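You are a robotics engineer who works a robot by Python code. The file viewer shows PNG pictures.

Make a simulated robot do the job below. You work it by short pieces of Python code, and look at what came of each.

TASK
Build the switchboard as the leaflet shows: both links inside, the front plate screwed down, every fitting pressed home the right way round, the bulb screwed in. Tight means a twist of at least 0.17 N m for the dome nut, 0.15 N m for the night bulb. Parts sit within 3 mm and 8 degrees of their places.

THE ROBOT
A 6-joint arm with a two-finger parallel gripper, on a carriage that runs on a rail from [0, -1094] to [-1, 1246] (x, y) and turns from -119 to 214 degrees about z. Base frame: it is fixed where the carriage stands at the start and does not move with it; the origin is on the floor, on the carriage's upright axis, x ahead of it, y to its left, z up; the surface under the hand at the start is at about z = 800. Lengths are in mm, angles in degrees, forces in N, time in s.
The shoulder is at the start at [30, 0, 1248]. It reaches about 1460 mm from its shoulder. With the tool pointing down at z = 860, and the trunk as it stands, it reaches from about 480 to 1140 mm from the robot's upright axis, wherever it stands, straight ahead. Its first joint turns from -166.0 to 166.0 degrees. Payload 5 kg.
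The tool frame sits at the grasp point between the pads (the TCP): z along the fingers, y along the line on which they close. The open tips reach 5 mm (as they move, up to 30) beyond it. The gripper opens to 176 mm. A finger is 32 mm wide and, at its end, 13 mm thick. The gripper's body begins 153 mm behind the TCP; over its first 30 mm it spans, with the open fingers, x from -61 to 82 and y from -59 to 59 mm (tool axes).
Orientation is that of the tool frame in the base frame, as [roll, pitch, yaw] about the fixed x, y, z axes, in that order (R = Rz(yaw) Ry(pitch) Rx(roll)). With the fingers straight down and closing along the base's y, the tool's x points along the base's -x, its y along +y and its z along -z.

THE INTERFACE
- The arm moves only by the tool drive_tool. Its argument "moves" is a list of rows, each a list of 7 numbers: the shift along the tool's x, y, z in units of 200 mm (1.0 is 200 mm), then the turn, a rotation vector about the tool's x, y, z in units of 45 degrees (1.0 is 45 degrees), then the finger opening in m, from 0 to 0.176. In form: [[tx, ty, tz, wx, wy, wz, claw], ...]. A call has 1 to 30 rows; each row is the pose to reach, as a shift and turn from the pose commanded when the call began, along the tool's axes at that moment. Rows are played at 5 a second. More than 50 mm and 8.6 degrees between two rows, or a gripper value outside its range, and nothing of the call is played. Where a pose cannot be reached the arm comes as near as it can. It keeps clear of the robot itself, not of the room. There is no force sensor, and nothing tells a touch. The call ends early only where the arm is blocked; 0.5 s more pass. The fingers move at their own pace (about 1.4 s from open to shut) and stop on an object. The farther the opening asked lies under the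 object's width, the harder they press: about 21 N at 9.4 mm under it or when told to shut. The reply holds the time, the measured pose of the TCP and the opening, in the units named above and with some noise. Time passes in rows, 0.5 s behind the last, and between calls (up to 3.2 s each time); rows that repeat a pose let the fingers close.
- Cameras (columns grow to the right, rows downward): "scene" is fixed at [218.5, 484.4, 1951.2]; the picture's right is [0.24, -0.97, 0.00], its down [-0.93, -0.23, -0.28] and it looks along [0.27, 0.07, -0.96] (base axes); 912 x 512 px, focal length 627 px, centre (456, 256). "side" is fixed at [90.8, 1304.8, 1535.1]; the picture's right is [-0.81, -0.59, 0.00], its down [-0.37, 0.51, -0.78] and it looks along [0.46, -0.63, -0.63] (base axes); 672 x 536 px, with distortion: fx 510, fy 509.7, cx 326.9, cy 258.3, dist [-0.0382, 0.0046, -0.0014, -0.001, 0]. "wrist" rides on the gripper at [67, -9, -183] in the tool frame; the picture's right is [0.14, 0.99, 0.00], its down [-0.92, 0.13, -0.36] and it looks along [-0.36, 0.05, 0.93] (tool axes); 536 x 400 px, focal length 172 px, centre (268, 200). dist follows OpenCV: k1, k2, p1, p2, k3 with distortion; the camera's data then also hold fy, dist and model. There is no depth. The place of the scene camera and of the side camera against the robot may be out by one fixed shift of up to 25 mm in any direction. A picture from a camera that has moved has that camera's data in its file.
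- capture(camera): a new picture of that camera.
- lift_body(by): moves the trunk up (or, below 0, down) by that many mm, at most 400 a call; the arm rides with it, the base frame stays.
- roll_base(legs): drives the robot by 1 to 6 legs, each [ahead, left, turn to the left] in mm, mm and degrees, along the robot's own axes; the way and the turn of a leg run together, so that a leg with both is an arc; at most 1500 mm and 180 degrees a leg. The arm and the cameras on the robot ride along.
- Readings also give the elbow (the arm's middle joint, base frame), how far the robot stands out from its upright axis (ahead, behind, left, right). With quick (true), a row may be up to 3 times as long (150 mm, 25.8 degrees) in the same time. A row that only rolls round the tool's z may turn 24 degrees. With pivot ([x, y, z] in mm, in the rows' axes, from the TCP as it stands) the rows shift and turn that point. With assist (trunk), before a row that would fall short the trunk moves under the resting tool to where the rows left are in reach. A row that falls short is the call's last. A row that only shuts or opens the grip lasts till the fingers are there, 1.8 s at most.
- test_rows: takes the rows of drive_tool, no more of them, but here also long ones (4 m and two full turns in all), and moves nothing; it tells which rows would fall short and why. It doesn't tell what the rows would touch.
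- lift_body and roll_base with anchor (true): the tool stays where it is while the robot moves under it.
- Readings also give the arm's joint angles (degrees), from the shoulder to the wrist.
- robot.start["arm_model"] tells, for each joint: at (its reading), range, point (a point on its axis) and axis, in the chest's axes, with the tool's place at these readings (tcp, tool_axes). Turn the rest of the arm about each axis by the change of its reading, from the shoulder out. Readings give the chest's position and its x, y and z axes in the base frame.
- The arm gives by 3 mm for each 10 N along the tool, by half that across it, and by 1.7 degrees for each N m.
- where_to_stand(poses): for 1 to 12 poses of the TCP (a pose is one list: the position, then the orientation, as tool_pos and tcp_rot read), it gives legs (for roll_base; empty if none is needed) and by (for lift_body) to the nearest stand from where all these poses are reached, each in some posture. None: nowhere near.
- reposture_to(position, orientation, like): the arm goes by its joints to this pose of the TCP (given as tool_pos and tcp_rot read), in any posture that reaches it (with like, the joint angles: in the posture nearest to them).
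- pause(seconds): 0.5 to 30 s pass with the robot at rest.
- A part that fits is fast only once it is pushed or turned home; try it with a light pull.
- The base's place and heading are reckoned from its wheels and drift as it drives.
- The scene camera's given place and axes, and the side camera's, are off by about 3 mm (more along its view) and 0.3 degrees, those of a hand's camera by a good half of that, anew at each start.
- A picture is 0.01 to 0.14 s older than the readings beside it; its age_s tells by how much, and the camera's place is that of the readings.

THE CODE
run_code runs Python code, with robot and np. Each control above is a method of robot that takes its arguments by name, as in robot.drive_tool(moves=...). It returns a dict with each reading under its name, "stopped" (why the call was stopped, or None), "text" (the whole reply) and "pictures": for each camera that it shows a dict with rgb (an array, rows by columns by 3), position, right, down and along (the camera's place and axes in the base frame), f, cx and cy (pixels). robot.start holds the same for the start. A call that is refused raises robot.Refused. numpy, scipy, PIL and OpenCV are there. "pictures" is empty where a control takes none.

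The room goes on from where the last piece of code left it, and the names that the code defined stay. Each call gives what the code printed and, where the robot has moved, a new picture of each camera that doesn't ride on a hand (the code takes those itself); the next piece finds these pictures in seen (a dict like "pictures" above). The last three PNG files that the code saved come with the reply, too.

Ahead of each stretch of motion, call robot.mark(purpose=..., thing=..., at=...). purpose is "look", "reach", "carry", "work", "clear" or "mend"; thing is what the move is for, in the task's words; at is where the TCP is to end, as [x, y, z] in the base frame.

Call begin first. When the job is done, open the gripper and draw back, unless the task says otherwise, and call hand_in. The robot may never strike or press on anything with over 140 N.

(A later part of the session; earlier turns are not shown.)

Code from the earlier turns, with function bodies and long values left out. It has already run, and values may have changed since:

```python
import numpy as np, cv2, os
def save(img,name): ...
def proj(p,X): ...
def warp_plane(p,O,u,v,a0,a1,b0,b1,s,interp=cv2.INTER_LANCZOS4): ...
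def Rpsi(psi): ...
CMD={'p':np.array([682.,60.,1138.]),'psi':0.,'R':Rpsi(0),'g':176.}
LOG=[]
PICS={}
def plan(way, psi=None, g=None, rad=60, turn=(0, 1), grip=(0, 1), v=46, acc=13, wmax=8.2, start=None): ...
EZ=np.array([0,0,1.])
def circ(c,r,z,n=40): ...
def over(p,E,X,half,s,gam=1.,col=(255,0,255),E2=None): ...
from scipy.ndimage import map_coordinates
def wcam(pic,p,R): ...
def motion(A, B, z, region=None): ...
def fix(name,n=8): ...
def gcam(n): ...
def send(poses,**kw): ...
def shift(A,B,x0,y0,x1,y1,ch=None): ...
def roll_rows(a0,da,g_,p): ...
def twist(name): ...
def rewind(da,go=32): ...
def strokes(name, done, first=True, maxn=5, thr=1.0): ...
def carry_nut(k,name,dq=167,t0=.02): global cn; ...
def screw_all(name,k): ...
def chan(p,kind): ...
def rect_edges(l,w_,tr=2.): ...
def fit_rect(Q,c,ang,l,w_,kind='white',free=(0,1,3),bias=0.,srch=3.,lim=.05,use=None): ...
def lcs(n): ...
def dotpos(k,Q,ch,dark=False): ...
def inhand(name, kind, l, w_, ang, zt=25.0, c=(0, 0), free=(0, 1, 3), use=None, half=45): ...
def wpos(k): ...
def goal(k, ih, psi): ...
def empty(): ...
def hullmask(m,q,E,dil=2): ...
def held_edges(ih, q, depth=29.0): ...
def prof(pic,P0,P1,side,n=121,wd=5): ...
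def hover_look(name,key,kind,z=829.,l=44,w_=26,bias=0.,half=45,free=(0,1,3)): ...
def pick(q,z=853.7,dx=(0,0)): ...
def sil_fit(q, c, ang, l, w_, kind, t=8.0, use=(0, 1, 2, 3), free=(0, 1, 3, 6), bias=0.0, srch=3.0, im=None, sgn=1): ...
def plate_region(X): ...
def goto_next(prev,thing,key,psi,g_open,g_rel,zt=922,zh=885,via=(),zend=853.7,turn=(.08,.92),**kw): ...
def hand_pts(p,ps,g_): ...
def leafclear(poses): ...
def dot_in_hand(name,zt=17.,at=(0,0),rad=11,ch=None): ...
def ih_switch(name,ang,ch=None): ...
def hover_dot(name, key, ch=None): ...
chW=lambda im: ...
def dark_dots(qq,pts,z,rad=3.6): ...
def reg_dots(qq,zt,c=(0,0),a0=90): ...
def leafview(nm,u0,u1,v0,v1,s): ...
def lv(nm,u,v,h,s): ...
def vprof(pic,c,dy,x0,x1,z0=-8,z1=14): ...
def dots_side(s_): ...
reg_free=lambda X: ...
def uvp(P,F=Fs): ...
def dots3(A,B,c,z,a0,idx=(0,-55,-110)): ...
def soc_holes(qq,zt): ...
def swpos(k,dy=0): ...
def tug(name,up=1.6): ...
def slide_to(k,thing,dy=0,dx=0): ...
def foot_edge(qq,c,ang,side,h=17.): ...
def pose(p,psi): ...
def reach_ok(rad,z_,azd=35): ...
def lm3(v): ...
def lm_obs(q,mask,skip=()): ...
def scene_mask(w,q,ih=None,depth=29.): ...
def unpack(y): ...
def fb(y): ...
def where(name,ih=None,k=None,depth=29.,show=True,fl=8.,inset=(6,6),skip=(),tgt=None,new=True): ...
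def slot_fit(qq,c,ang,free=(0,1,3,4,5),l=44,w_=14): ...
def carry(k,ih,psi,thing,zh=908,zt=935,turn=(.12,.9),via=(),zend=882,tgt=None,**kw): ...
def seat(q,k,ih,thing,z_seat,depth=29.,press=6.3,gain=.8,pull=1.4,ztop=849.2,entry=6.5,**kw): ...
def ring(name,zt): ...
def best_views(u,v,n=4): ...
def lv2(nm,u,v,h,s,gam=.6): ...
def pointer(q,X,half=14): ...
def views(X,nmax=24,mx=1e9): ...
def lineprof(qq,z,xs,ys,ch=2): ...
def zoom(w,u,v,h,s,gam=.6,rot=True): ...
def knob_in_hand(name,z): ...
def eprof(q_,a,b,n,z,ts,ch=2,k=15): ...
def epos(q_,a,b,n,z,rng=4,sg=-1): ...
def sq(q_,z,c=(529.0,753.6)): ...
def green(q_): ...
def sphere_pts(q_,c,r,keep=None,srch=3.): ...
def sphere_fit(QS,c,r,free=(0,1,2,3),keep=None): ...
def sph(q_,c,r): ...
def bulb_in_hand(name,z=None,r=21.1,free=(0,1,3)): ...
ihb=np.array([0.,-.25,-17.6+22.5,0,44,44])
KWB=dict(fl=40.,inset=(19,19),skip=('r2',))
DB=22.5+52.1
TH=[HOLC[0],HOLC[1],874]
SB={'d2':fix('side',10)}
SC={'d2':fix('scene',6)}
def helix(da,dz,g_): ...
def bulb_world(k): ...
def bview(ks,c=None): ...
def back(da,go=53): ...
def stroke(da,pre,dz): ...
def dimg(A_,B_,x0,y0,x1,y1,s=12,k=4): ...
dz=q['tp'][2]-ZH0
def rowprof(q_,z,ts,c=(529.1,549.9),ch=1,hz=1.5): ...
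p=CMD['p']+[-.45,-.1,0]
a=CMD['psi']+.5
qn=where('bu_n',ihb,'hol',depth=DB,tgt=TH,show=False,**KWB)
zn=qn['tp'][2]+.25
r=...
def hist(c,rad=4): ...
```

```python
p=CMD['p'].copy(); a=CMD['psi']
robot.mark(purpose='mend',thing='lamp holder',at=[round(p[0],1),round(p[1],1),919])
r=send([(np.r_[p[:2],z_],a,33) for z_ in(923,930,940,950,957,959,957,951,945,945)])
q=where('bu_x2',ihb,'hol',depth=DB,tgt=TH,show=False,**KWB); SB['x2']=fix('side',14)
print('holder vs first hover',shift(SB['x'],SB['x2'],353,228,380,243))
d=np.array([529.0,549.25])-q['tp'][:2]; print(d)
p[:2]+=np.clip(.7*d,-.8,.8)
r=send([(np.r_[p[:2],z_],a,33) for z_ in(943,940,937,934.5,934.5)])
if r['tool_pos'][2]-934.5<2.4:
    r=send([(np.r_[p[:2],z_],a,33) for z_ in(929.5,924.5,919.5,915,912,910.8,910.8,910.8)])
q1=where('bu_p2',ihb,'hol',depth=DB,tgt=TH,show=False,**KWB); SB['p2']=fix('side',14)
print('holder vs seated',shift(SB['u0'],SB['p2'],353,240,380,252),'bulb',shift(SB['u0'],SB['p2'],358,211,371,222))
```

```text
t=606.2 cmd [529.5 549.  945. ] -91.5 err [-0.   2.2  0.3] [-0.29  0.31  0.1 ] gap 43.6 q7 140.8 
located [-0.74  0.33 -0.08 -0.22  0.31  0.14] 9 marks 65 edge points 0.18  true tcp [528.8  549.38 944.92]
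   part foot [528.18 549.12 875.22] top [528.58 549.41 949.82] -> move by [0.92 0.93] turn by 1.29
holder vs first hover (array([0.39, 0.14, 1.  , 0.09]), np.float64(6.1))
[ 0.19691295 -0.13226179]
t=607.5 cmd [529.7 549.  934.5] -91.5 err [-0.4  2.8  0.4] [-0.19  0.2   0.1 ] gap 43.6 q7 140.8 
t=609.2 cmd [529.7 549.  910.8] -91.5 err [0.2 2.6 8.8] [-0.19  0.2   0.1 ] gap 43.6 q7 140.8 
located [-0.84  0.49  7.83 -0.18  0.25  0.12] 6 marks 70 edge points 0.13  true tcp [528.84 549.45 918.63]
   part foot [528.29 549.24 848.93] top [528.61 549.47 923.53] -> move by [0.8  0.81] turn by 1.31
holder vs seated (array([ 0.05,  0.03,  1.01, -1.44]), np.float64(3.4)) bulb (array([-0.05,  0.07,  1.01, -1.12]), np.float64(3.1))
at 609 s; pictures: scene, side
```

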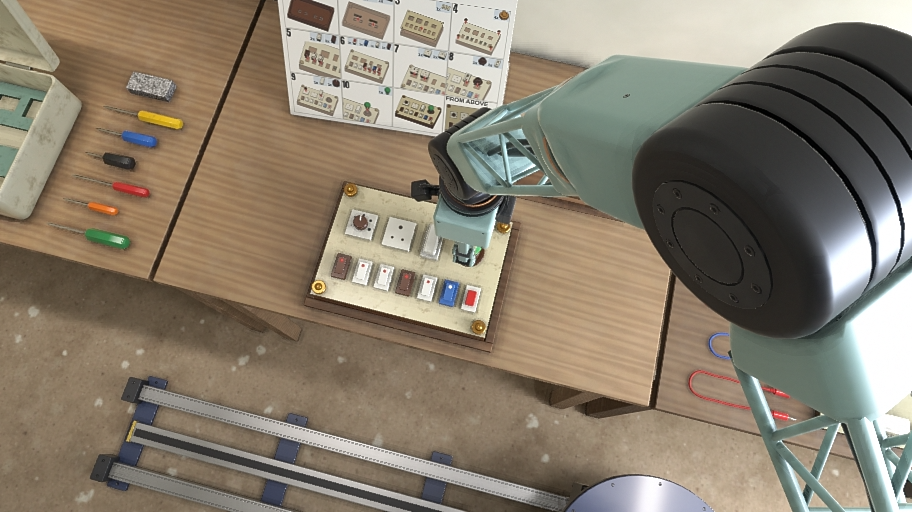

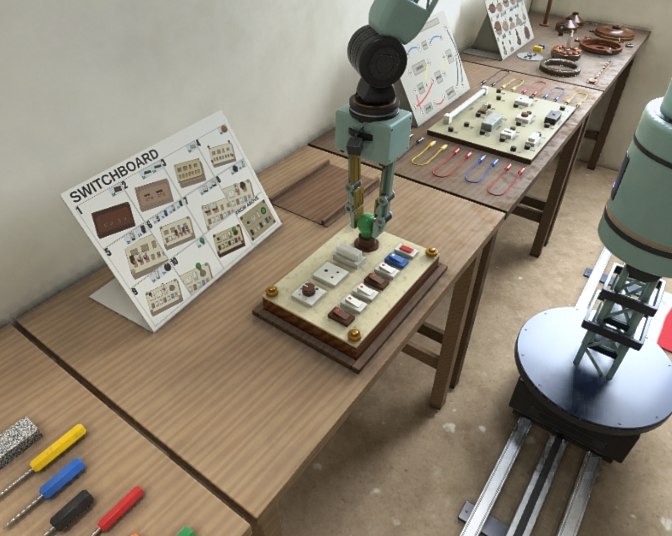

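```python
p=np.array([529.62,549.3,0]); zn=q1['tp'][2]+.15
r=send([(np.r_[p[:2],z_],a,33) for z_ in(913.5,916.5,zn-.4,zn+.4,zn+.8,zn+.8,zn+.8,zn+.8)])
qb=where('bu_t3',ihb,'hol',depth=DB,tgt=TH,show=False,**KWB); SB['t3']=fix('side',14)
print('hand moved',(qb['tp']-q1['tp']).round(2),motion(PICS['bu_p2'],PICS['bu_t3'],853,region=plate_region))
print('bulb',shift(SB['p2'],SB['t3'],358,211,371,222),'holder',shift(SB['p2'],SB['t3'],353,240,380,252))
save(dimg(SB['p2'],SB['t3'],346,206,390,258,11),'b.png')
```

```text
t=610.9 cmd [529.6 549.3 919.6] -91.5 err [0.5 0.8 1.8] [-0.1  0.   0.2] gap 43.6 q7 140.9 
located [-0.67  0.13 -0.2  -0.17  0.31  0.17] 6 marks 70 edge points 0.13  true tcp [528.95 549.43 919.37]
   part foot [528.32 549.22 849.68] top [528.72 549.45 924.27] -> move by [0.77 0.83] turn by 1.26
hand moved [ 0.11 -0.02  0.75] (array([-0.01,  0.05,  1.  , -0.08, -0.  ,  0.04]), 94, np.float64(0.53))
bulb (array([ 0.13, -0.34,  0.98,  2.08]), np.float64(4.4)) holder (array([-0.02, -0.14,  1.01,  0.02]), np.float64(4.7))
at 611 s; pictures: scene, side, b.png
```

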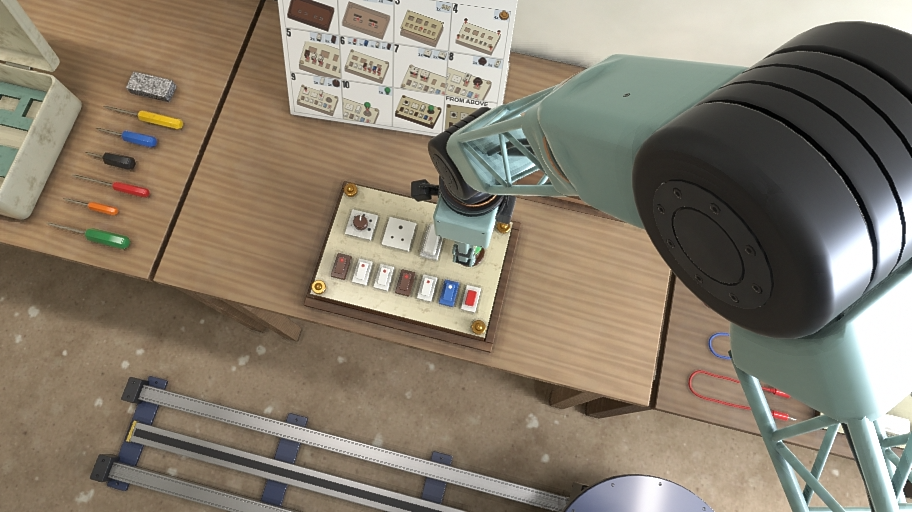

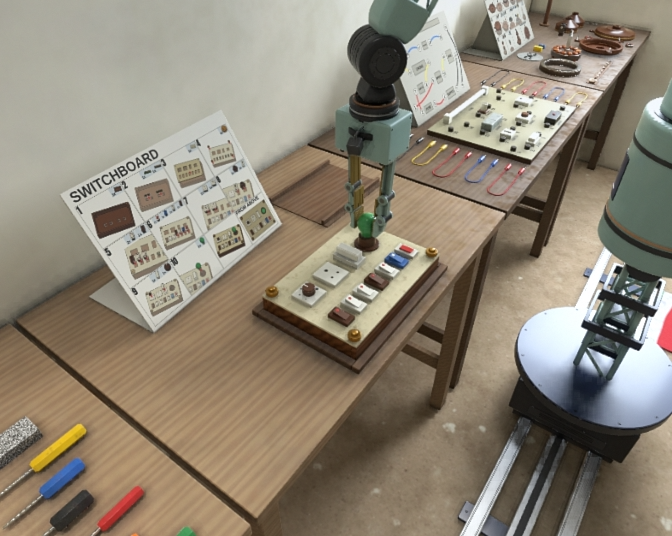

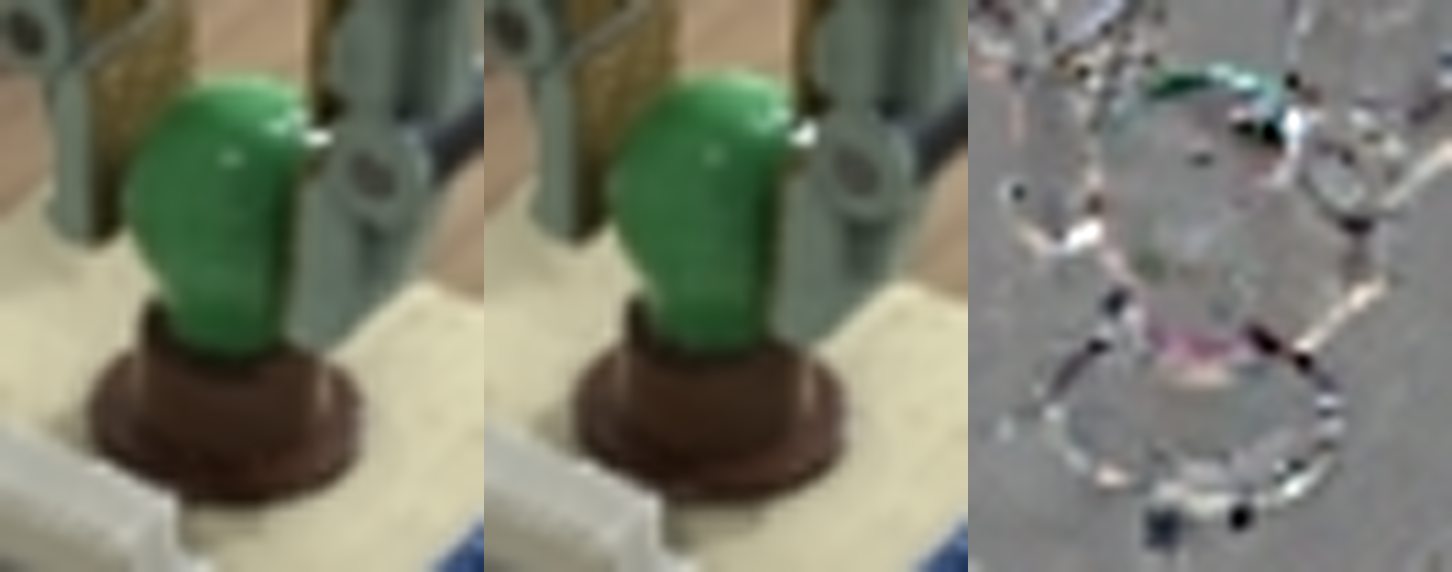

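```python
SB['t3']=fix('side',30)
c=np.array([529.1,549.6,849.2+.7])
E=circ(c,27,c[2])+circ(c,27,c[2]+5); E2=circ(c,19,c[2]+8)
c2=np.array([529.3,549.6,849.2+dz])
Eb=circ(c2,27,c2[2])+circ(c2,27,c2[2]+5); Eb2=circ(c2,19,c2[2]+8)
save(np.vstack([np.hstack([over(SB['t3'],[],c+[0,0,6],17,17,.6),over(SB['t3'],E,c+[0,0,6],17,17,.6,E2=E2)]),np.hstack([over(SB['x'],[],c2+[0,0,6],17,17,.6),over(SB['x'],Eb,c2+[0,0,6],17,17,.6,E2=Eb2)])]),'a.png')
c=np.array([529.1,549.8,849.2])
E=circ(c,27,c[2])+circ(c,27,c[2]+5); E2=circ(c,19,c[2]+8)+circ(c,19,874)
ims=[np.vstack([over(gcam(n),[],c+[0,0,8],30,8,.55),over(gcam(n),E,c+[0,0,8],30,8,.55,E2=E2)]) for n in['fc_h','fc_g','fus_t']]
save(np.hstack(ims),'b.png')
```

```text
at 611 s; pictures: a.png, b.png
```

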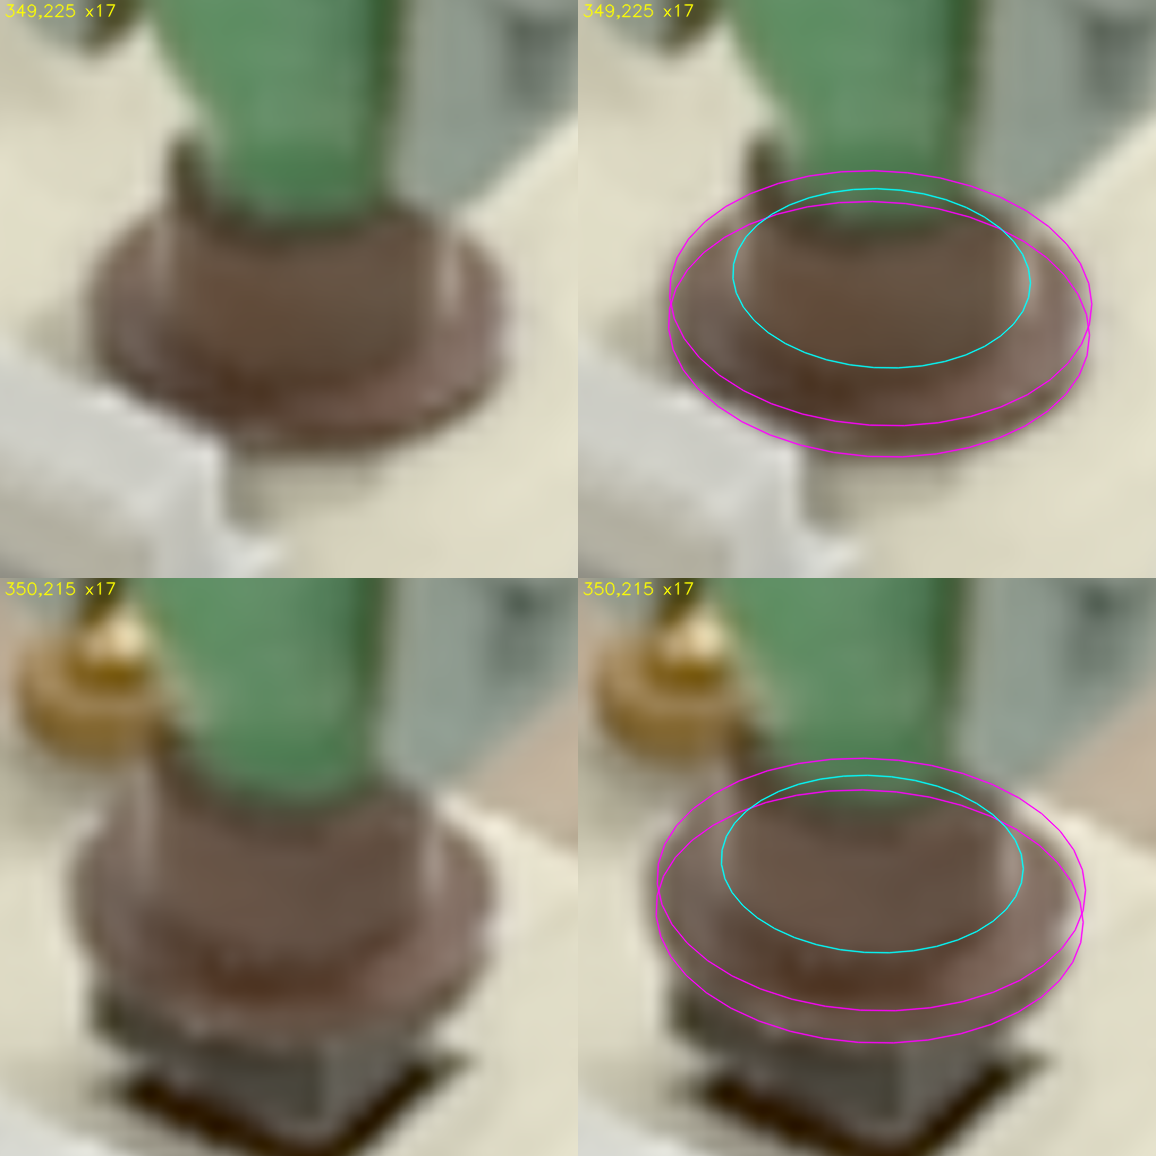

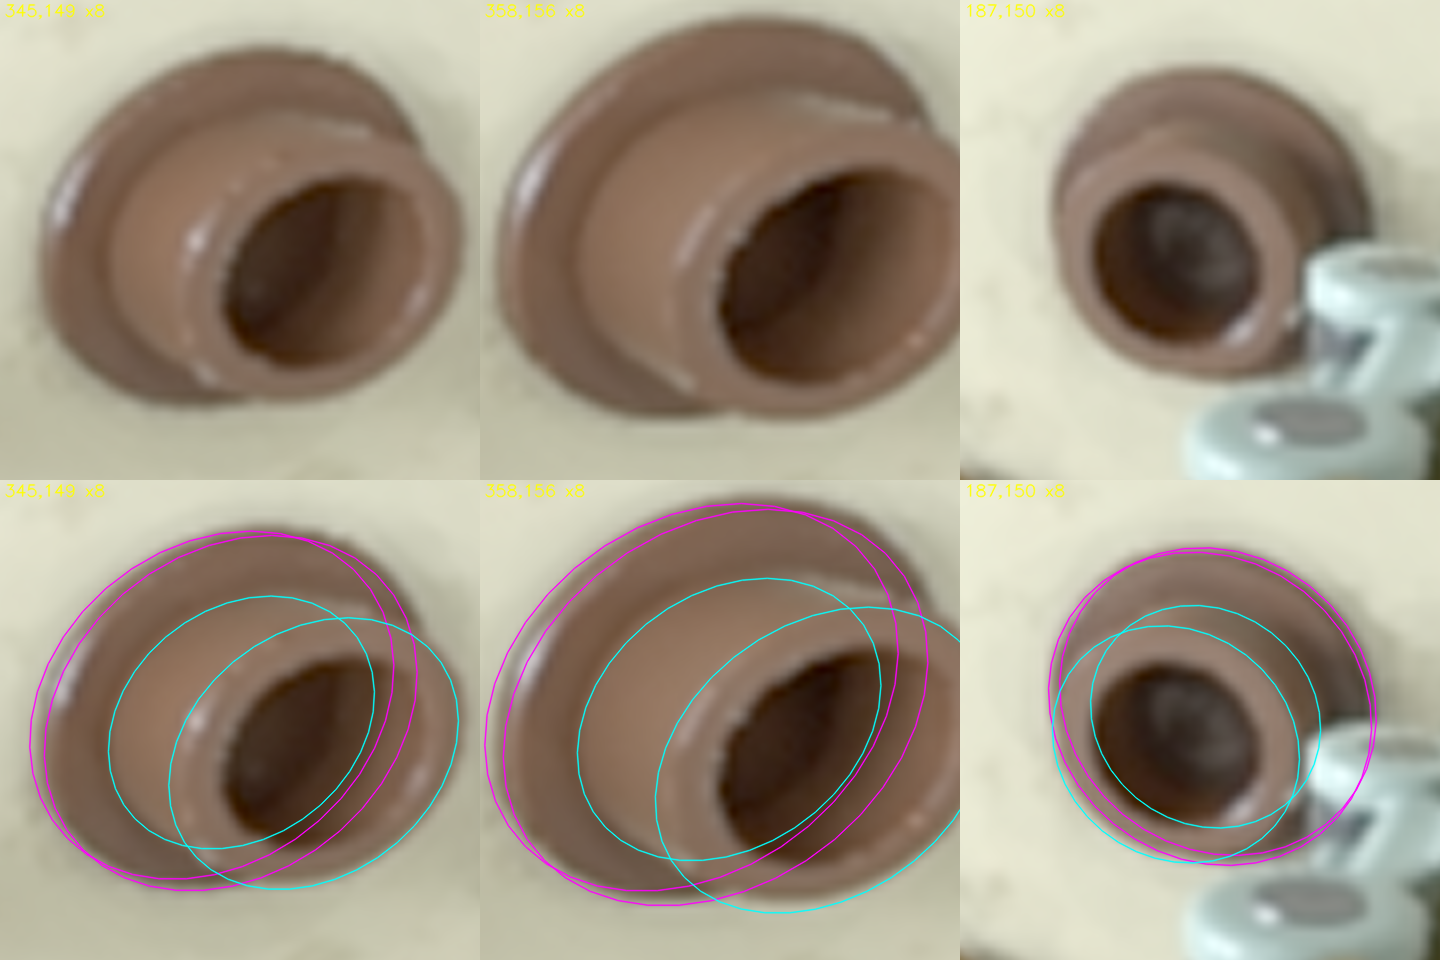

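```python
q_=SB['s4']; P_=PICS['bu_s4']; g4=gcam('bu_s4'); tp=g4['tp']; a_=np.radians(-72+90); u=np.array([np.cos(a_),np.sin(a_),0])
im=np.clip(warp_plane(dict(q_,rgb=255*(q_['rgb']/255)**.7),tp,-u,EZ,-60,60,-40,110,7,cv2.INTER_CUBIC),0,255).astype(np.uint8).copy()
for y_ in(-22,22): cv2.line(im,(int((y_+60)*7),0),(int((y_+60)*7),im.shape[0]),(255,0,255),1)
for z_ in range(-30,111,10): cv2.putText(im,str(z_),(2,int((110-z_)*7)),0,.5,(0,0,255),1)
save(im,'a.png')
w=PICS['bu_o']; qq=wcam(w,np.zeros(3),Rpsi(0))
E=[np.array([[-17.5,s*27,-29.5],[-17.5,s*27,z_]]) for s in(1,-1) for z_ in(60,)]+[np.array([[17.5,s*27,-29.5],[17.5,s*27,60]]) for s in(1,-1)]+[np.array([[-17.5,s*27,z_],[17.5,s*27,z_]]) for s in(1,-1) for z_ in(-29.5,0,30,60)]
save(over(qq,E,np.array([0,0,30.]),90,5,.8),'b.png')
```

```text
at 611 s; pictures: a.png, b.png
```

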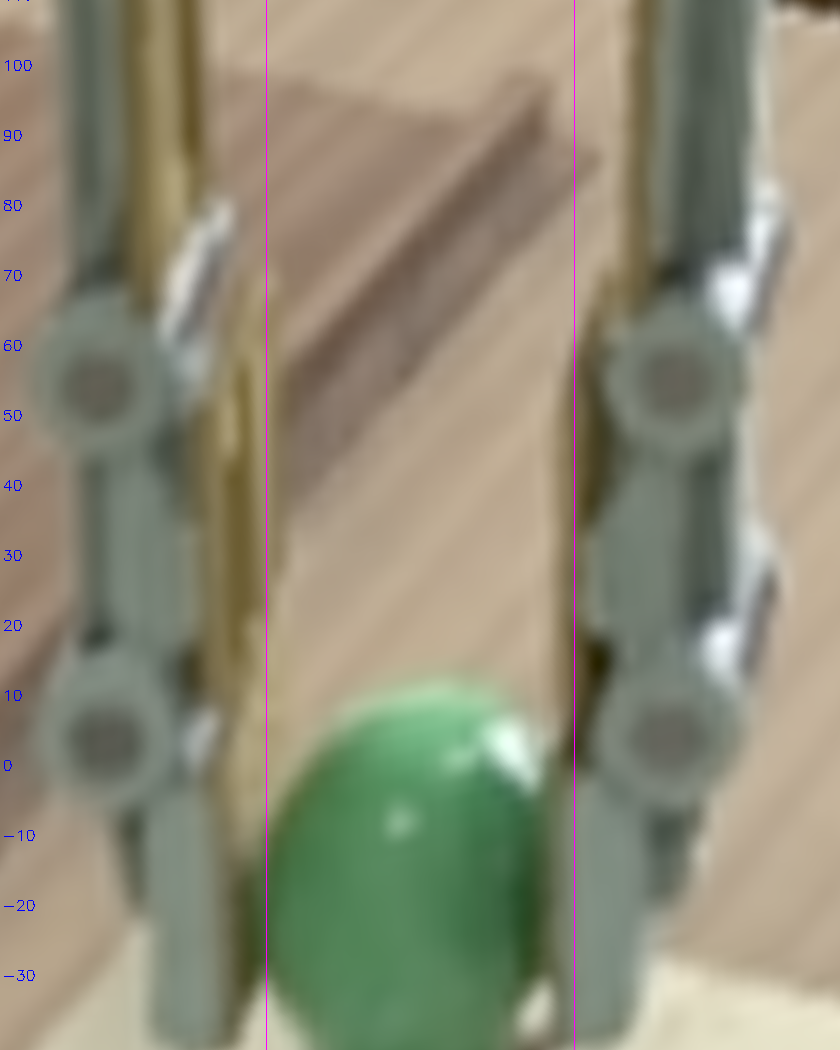

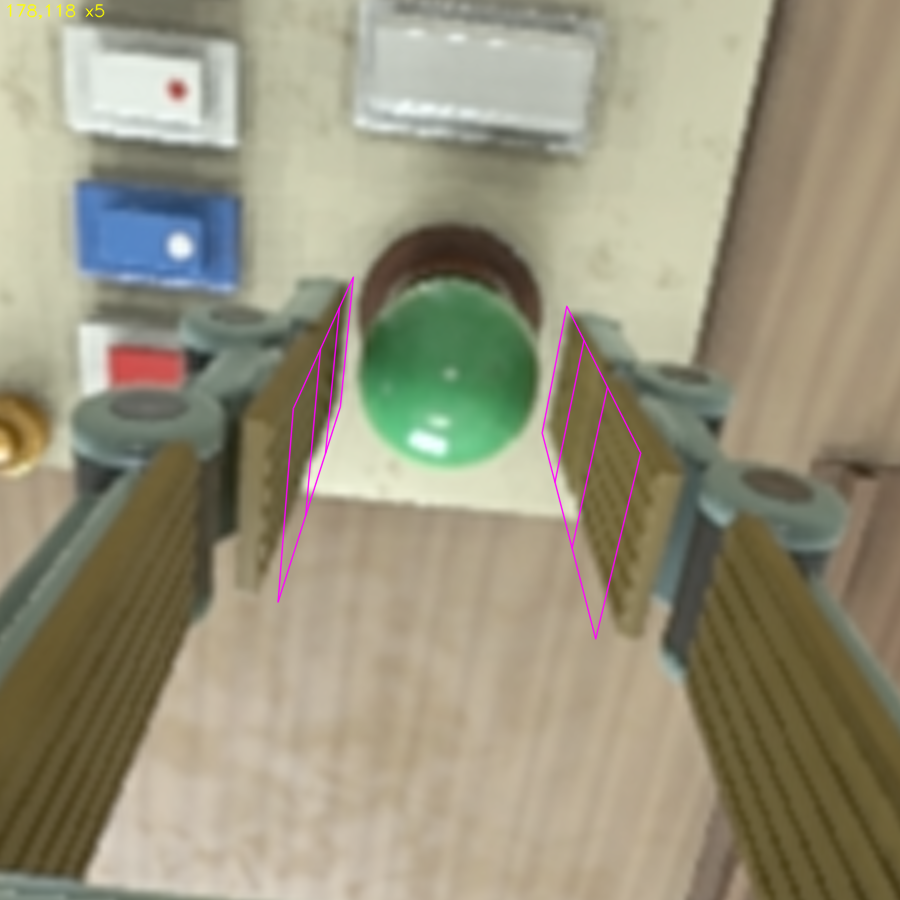

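```python
a=CMD['psi']; p=CMD['p'].copy()
robot.mark(purpose='mend',thing='lamp holder',at=[529.7,549.4,880.5])
p2=np.array([529.75,549.45,0])
r=send([(np.r_[p[:2],918.6],a,33),(np.r_[p[:2],918.6],a,60)]+plan([[p2[0],p2[1],882.5]],v=14,acc=6,start=(np.r_[p[:2],918.6],a,60)))
q=where('hf_o',ihb,'hol',depth=DB,tgt=TH,show=False,**KWB); SB['fo']=fix('side',14)
save(np.hstack([over(q,[],np.array([529,549.6,880.]),60,5,.7),over(SB['fo'],[],np.array([529,549.6,870.]),30,10,.7)]),'a.png')
```

```text
t=613.1 cmd [529.8 549.4 882.5] -91.5 err [ 1.9  1.4 -0.5] [-0.2  0.   0.2] gap 60.2 q7 140.8 
located [ 0.26  0.15 -1.16 -0.22  0.25  0.13] 6 marks 83 edge points 0.12  true tcp [530.01 549.6  881.34]
   part foot [529.46 549.34 811.64] top [529.78 549.63 886.24] -> move by [-0.36  0.71] turn by 1.3
at 613 s; pictures: scene, side, a.png
```

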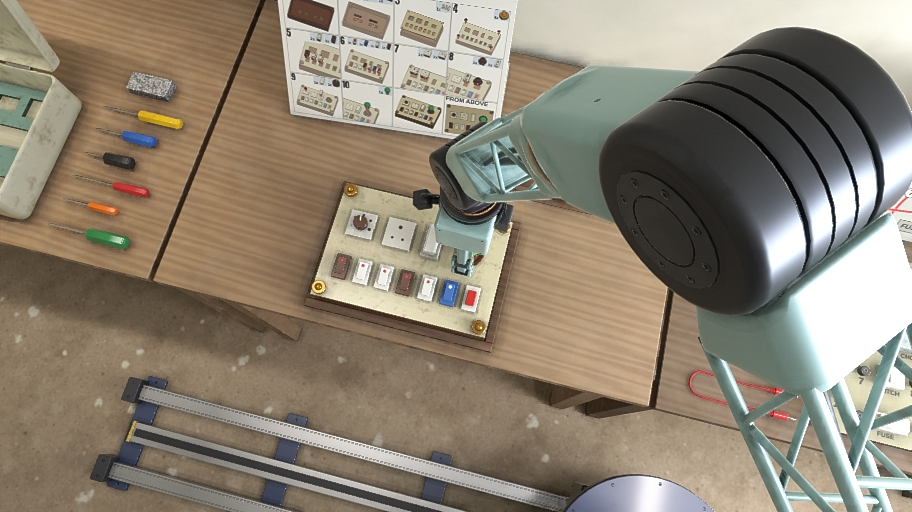

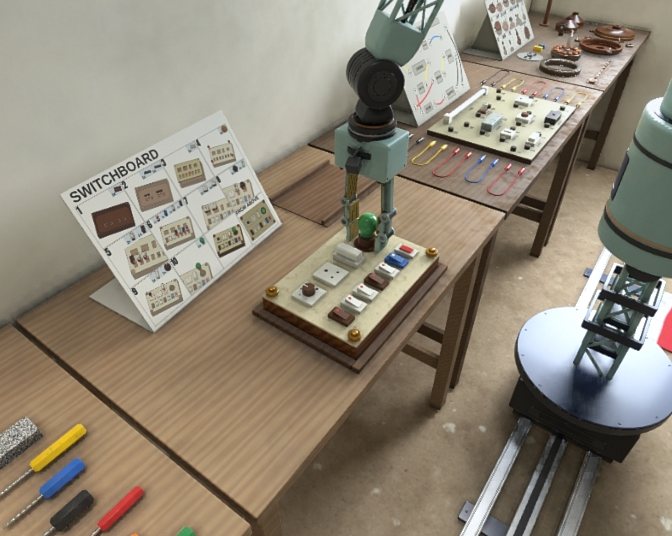

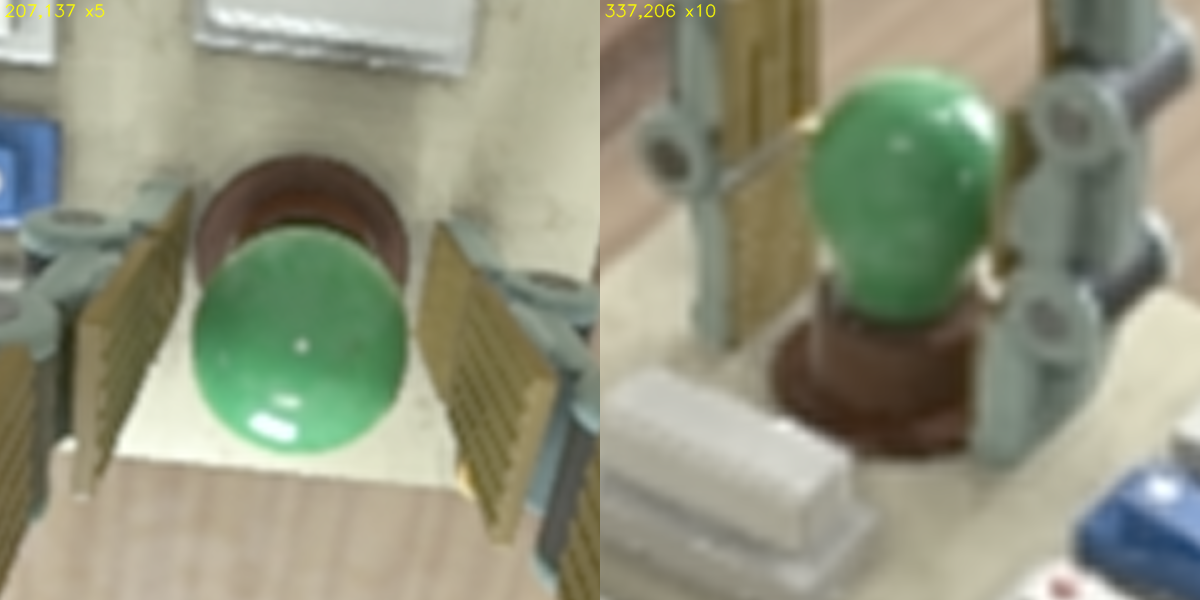

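```python
p=CMD['p']+[-.7,0,-1.3]
r=send([(p,a,60),(p,a,60),(p,a,0)])
q0=where('hf_g',ihb,'hol',depth=DB,tgt=TH,show=False,**KWB); SB['fg']=fix('side',14)
if 50<r['finger_gap']<56:
    r=send([(p-[0,0,d_],a,0) for d_ in(3,6,8,8,8,8)])
    q1=where('hf_p',ihb,'hol',depth=DB,tgt=TH,show=False,**KWB); SB['fp']=fix('side',14)
    print('hand moved',(q1['tp']-q0['tp']).round(2))
    save(dimg(SB['fg'],SB['fp'],340,206,392,260,10),'b.png')
```

```text
t=614.5 cmd [529.  549.4 881.2] -91.5 err [1.6 1.5 1.1] [-0.1  0.1  0.1] gap 42.0 q7 141.1 
located [ 0.2   0.1   1.22 -0.12  0.13  0.03] 6 marks 85 edge points 0.11  true tcp [529.25 549.55 882.42]
   part foot [528.85 549.4  812.73] top [529.02 549.56 887.33] -> move by [0.24 0.65] turn by 1.4
at 615 s; pictures: scene, side
```

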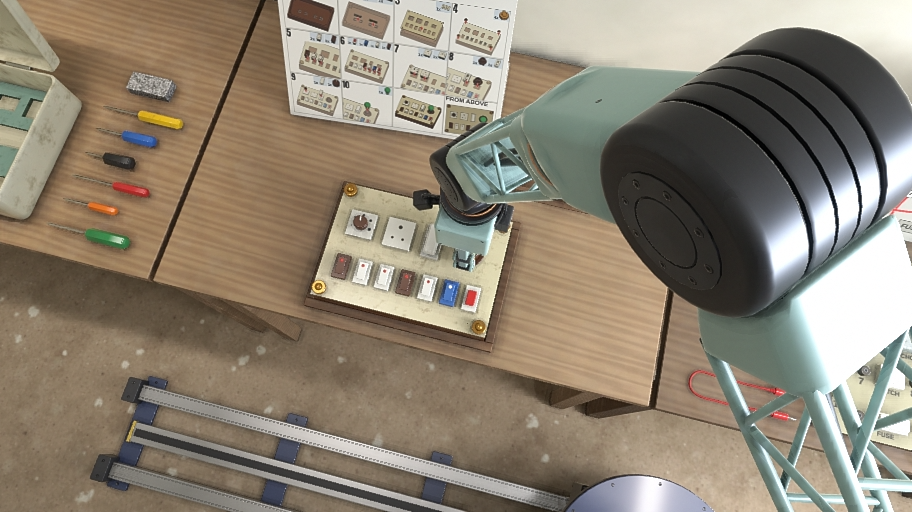

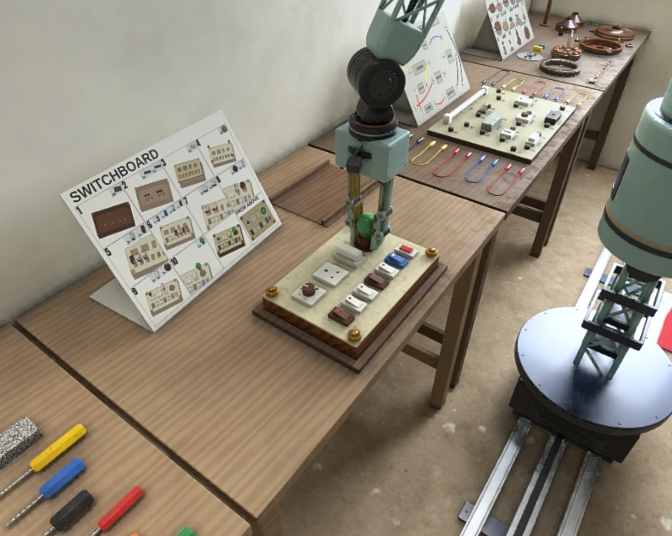

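```python
save(np.hstack([over(q0,[],np.array([529,549.6,880.]),60,5,.7),over(SB['fg'],[],np.array([529,549.6,870.]),30,10,.7),over(SB['fo'],[],np.array([529,549.6,870.]),30,10,.7)]),'a.png')
print('bulb',shift(SB['fo'],SB['fg'],360,211,371,222),'holder',shift(SB['fo'],SB['fg'],358,246,372,253))
```

```text
bulb (array([ 1.07, -0.01,  0.9 , 12.07]), np.float64(21.6)) holder (array([-0.69, -0.23,  1.07,  1.47]), np.float64(14.5))
at 615 s; pictures: a.png
```

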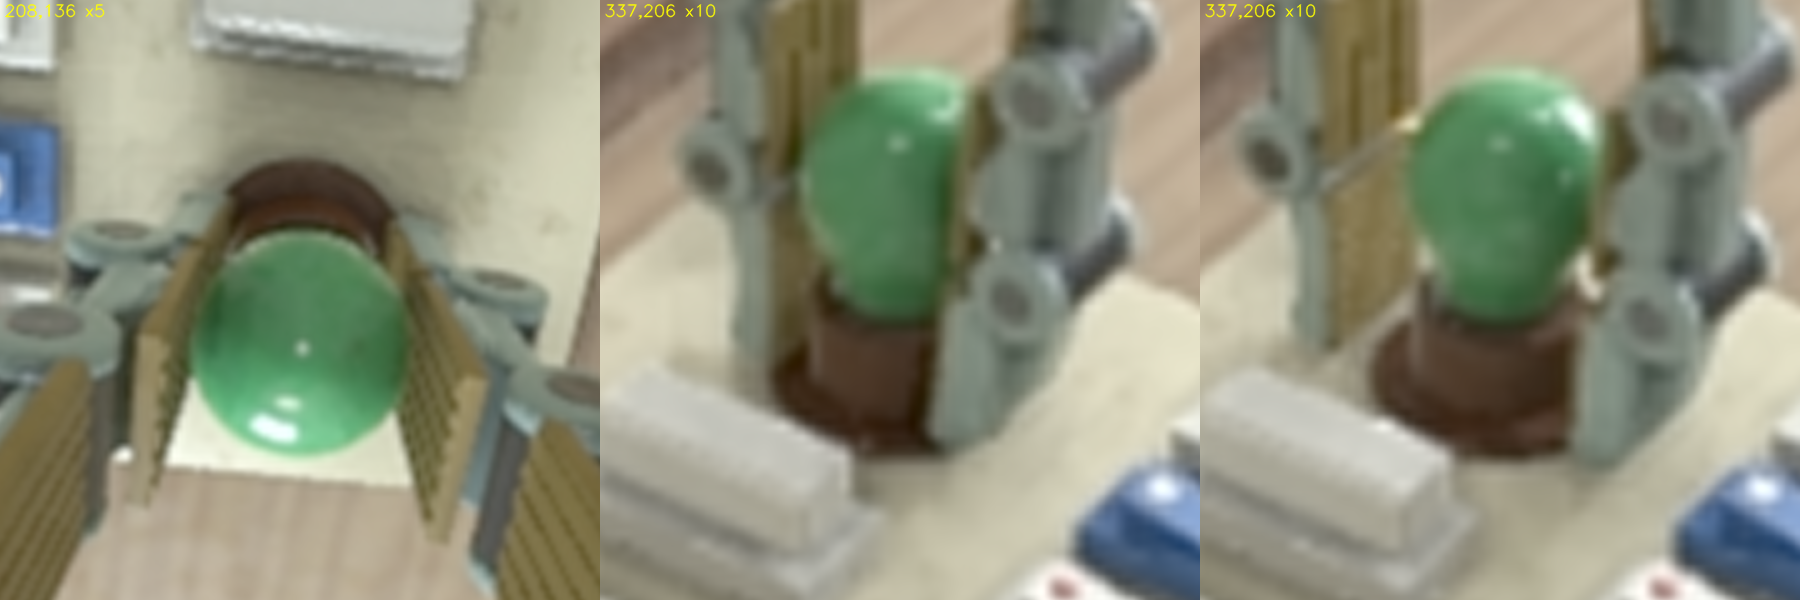

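```python
r=send([(p-[0,0,d_],a,0) for d_ in(3,6.5,9,9,9,9)])
q1=where('hf_p',ihb,'hol',depth=DB,tgt=TH,show=False,**KWB); SB['fp']=fix('side',14)
print('hand moved',(q1['tp']-q0['tp']).round(2))
z1=q1['tp'][2]
r=send([(np.r_[p[:2],z_],a,0) for z_ in(z1-6,z1-2.5,z1,z1+.8,z1+1.3,z1+1.3,z1+1.3,z1+1.3)])
q2=where('hf_t',ihb,'hol',depth=DB,tgt=TH,show=False,**KWB); SB['ft']=fix('side',14)
print('hand moved',(q2['tp']-q1['tp']).round(2),motion(PICS['hf_p'],PICS['hf_t'],853,region=plate_region))
print('bulb',shift(SB['fp'],SB['ft'],358,211,371,222))
save(dimg(SB['fp'],SB['ft'],340,206,392,260,10),'b.png')
```

```text
t=615.8 cmd [529.  549.4 872.2] -91.5 err [1.5 1.6 9.8] [-0.1  0.1 -0. ] gap 42.0 q7 141.0 
located [ 0.1   0.23 10.05 -0.06  0.09 -0.03] 6 marks 87 edge points 0.11  true tcp [529.15 549.68 882.25]
   part foot [528.79 549.62 812.55] top [528.91 549.69 887.15] -> move by [0.31 0.43] turn by 1.46
hand moved [-0.1   0.13 -0.18]
t=617.5 cmd [529.  549.4 883.5] -91.5 err [ 1.4  1.6 -1.4] [-0. -0. -0.] gap 42.0 q7 141.0 
located [ 0.02  0.2  -1.24 -0.03  0.05 -0.04] 6 marks 87 edge points 0.11  true tcp [529.07 549.65 882.31]
   part foot [528.76 549.62 812.61] top [528.83 549.66 887.21] -> move by [0.33 0.43] turn by 1.47
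hand moved [-0.08 -0.03  0.06] (array([-0.11, -0.03,  0.11,  0.01, -0.08, -0.01]), 141, np.float64(0.75))
bulb (array([ 0.03, -0.02,  0.99,  1.44]), np.float64(2.9))
at 618 s; pictures: scene, side, b.png
```

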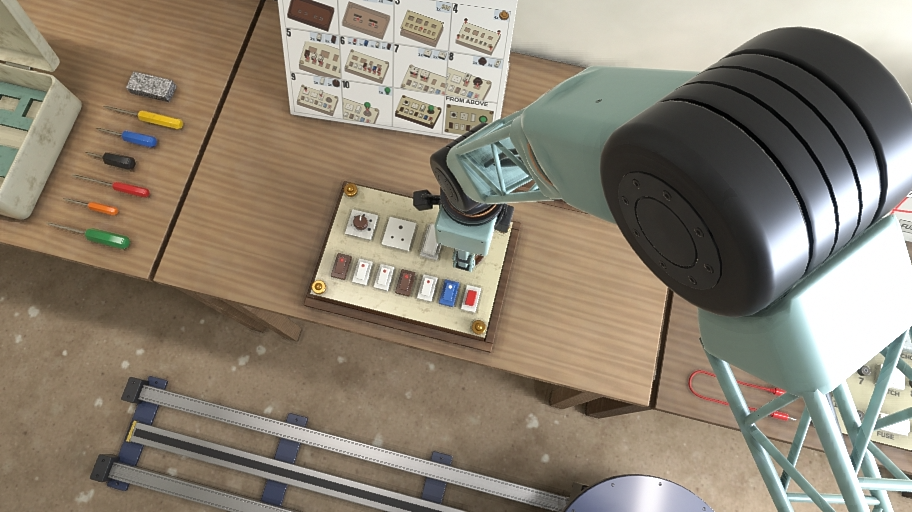

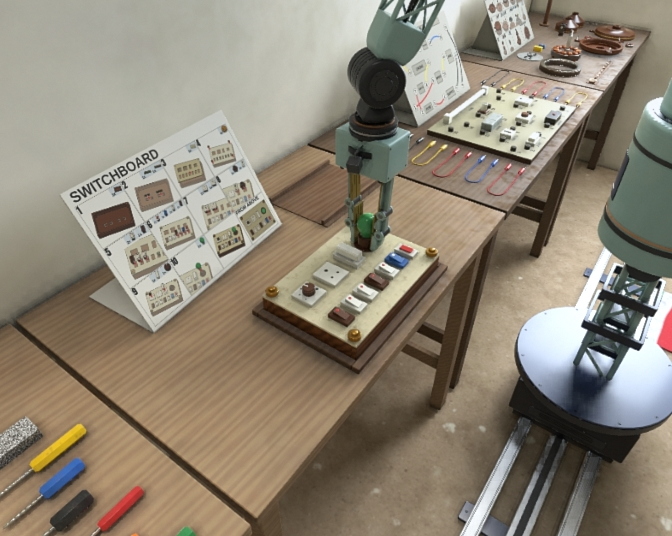

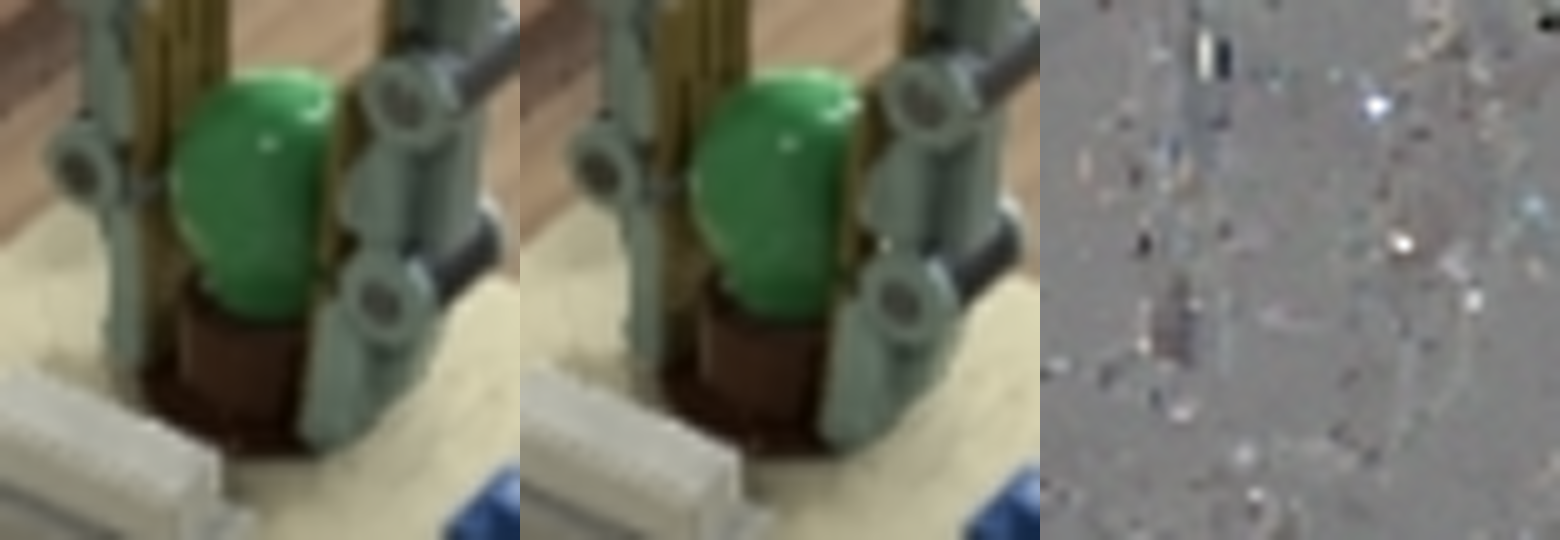

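```python
r=send([(np.r_[p[:2],z_],a,0) for z_ in(z1+1.8,z1+2.2,z1+2.2,z1+2.2,z1+2.2)])
q3=where('hf_t2',ihb,'hol',depth=DB,tgt=TH,show=False,**KWB); SB['ft2']=fix('side',14)
print('hand moved',(q3['tp']-q2['tp']).round(2),motion(PICS['hf_t'],PICS['hf_t2'],853,region=plate_region))
print('bulb',shift(SB['ft'],SB['ft2'],358,211,371,222))
save(dimg(SB['ft'],SB['ft2'],340,206,392,260,10),'b.png')
```

```text
t=618.6 cmd [529.  549.4 884.4] -91.5 err [ 1.1  1.5 -2.3] [-0.  -0.1 -0.1] gap 42.0 q7 141.0 
located [ 0.01  0.21 -2.13 -0.05  0.06 -0.02] 6 marks 87 edge points 0.09  true tcp [529.06 549.66 882.32]
   part foot [528.74 549.6  812.62] top [528.82 549.67 887.22] -> move by [0.36 0.45] turn by 1.45
hand moved [-0.01  0.    0.01] (array([-0.01,  0.  , -0.03, -0.01,  0.03,  0.02]), 141, np.float64(0.34))
bulb (array([ 0.1 , -0.02,  1.  ,  0.51]), np.float64(3.8))
at 619 s; pictures: scene, side, b.png
```

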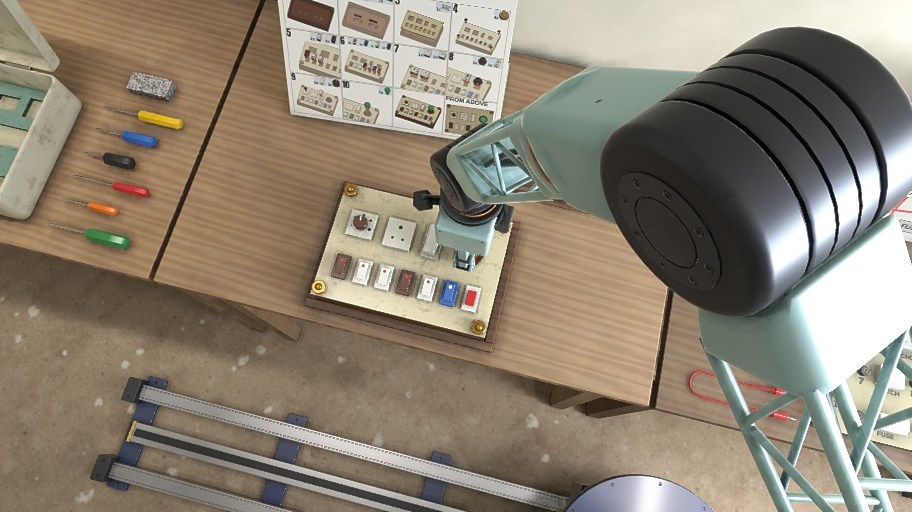

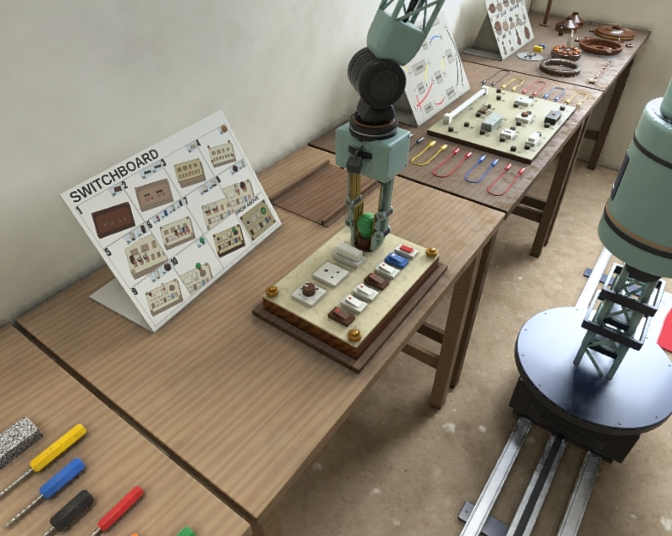

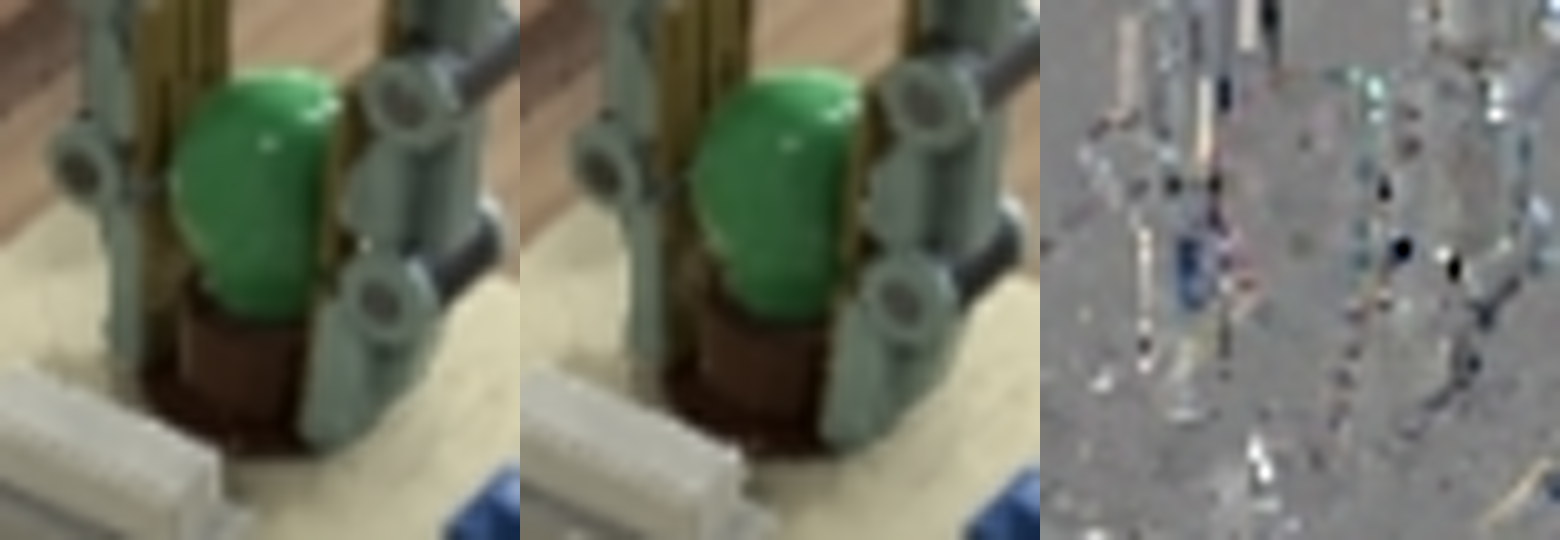

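```python
robot.mark(purpose='clear',thing='lamp holder',at=[529,549.4,965])
r=send([(CMD['p'].copy(),a,57)])
q4=where('hf_r',ihb,'hol',depth=DB,tgt=TH,show=False,**KWB); SB['fr']=fix('side',14)
print('hand sprang',(q4['x']-q3['x']).round(2))
print('bulb',shift(SB['fo'],SB['fr'],360,211,371,222),'holder',shift(SB['fo'],SB['fr'],355,240,372,253))
def globe_map(n,c=(529.0,549.6,905.9),R=22.3,s=14):
    q_=gcam(n); xs=np.arange(-20,20,1/s); U,V=np.meshgrid(xs,xs); Z=np.sqrt(np.clip(R*R-U*U-V*V,0,None))
    P_=np.c_[c[0]-V.ravel(),c[1]-U.ravel(),c[2]+Z.ravel()]; uv=proj(q_,P_)-.5
    g_=map_coordinates(q_['rgb'][...,1].astype(float),[uv[:,1],uv[:,0]],order=3).reshape(U.shape)
    h=g_/cv2.GaussianBlur(g_,(0,0),2.5*s); return np.dstack([np.clip(128+1500*(h-1),0,255)*(Z>8)]*3)
save(np.hstack([globe_map(n) for n in('bu_o','hf_o','hf_r')]),'a.png')
save(np.hstack([globe_map(n) for n in('bu_s4','bu_s5','bu_t')]),'b.png')
```

```text
t=619.5 cmd [529.  549.4 884.4] -91.5 err [0.8 0.9 0.2] [-0.  -0.1 -0. ] gap 57.8 q7 141.1 
located [-1.29 -0.15 -0.1   0.    0.03 -0.02] 6 marks 85 edge points 0.07  true tcp [527.76 549.3  884.35]
   part foot [527.48 549.31 814.65] top [527.51 549.31 889.25] -> move by [1.62 0.74] turn by 1.45
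hand sprang [-1.3  -0.36  2.03  0.06 -0.03 -0.  ]
bulb (array([ 0.16, -0.12,  1.03, -3.5 ]), np.float64(8.4)) holder (array([-0.2 , -0.13,  1.  , -0.54]), np.float64(5.5))
at 619 s; pictures: scene, side, a.png, b.png
```

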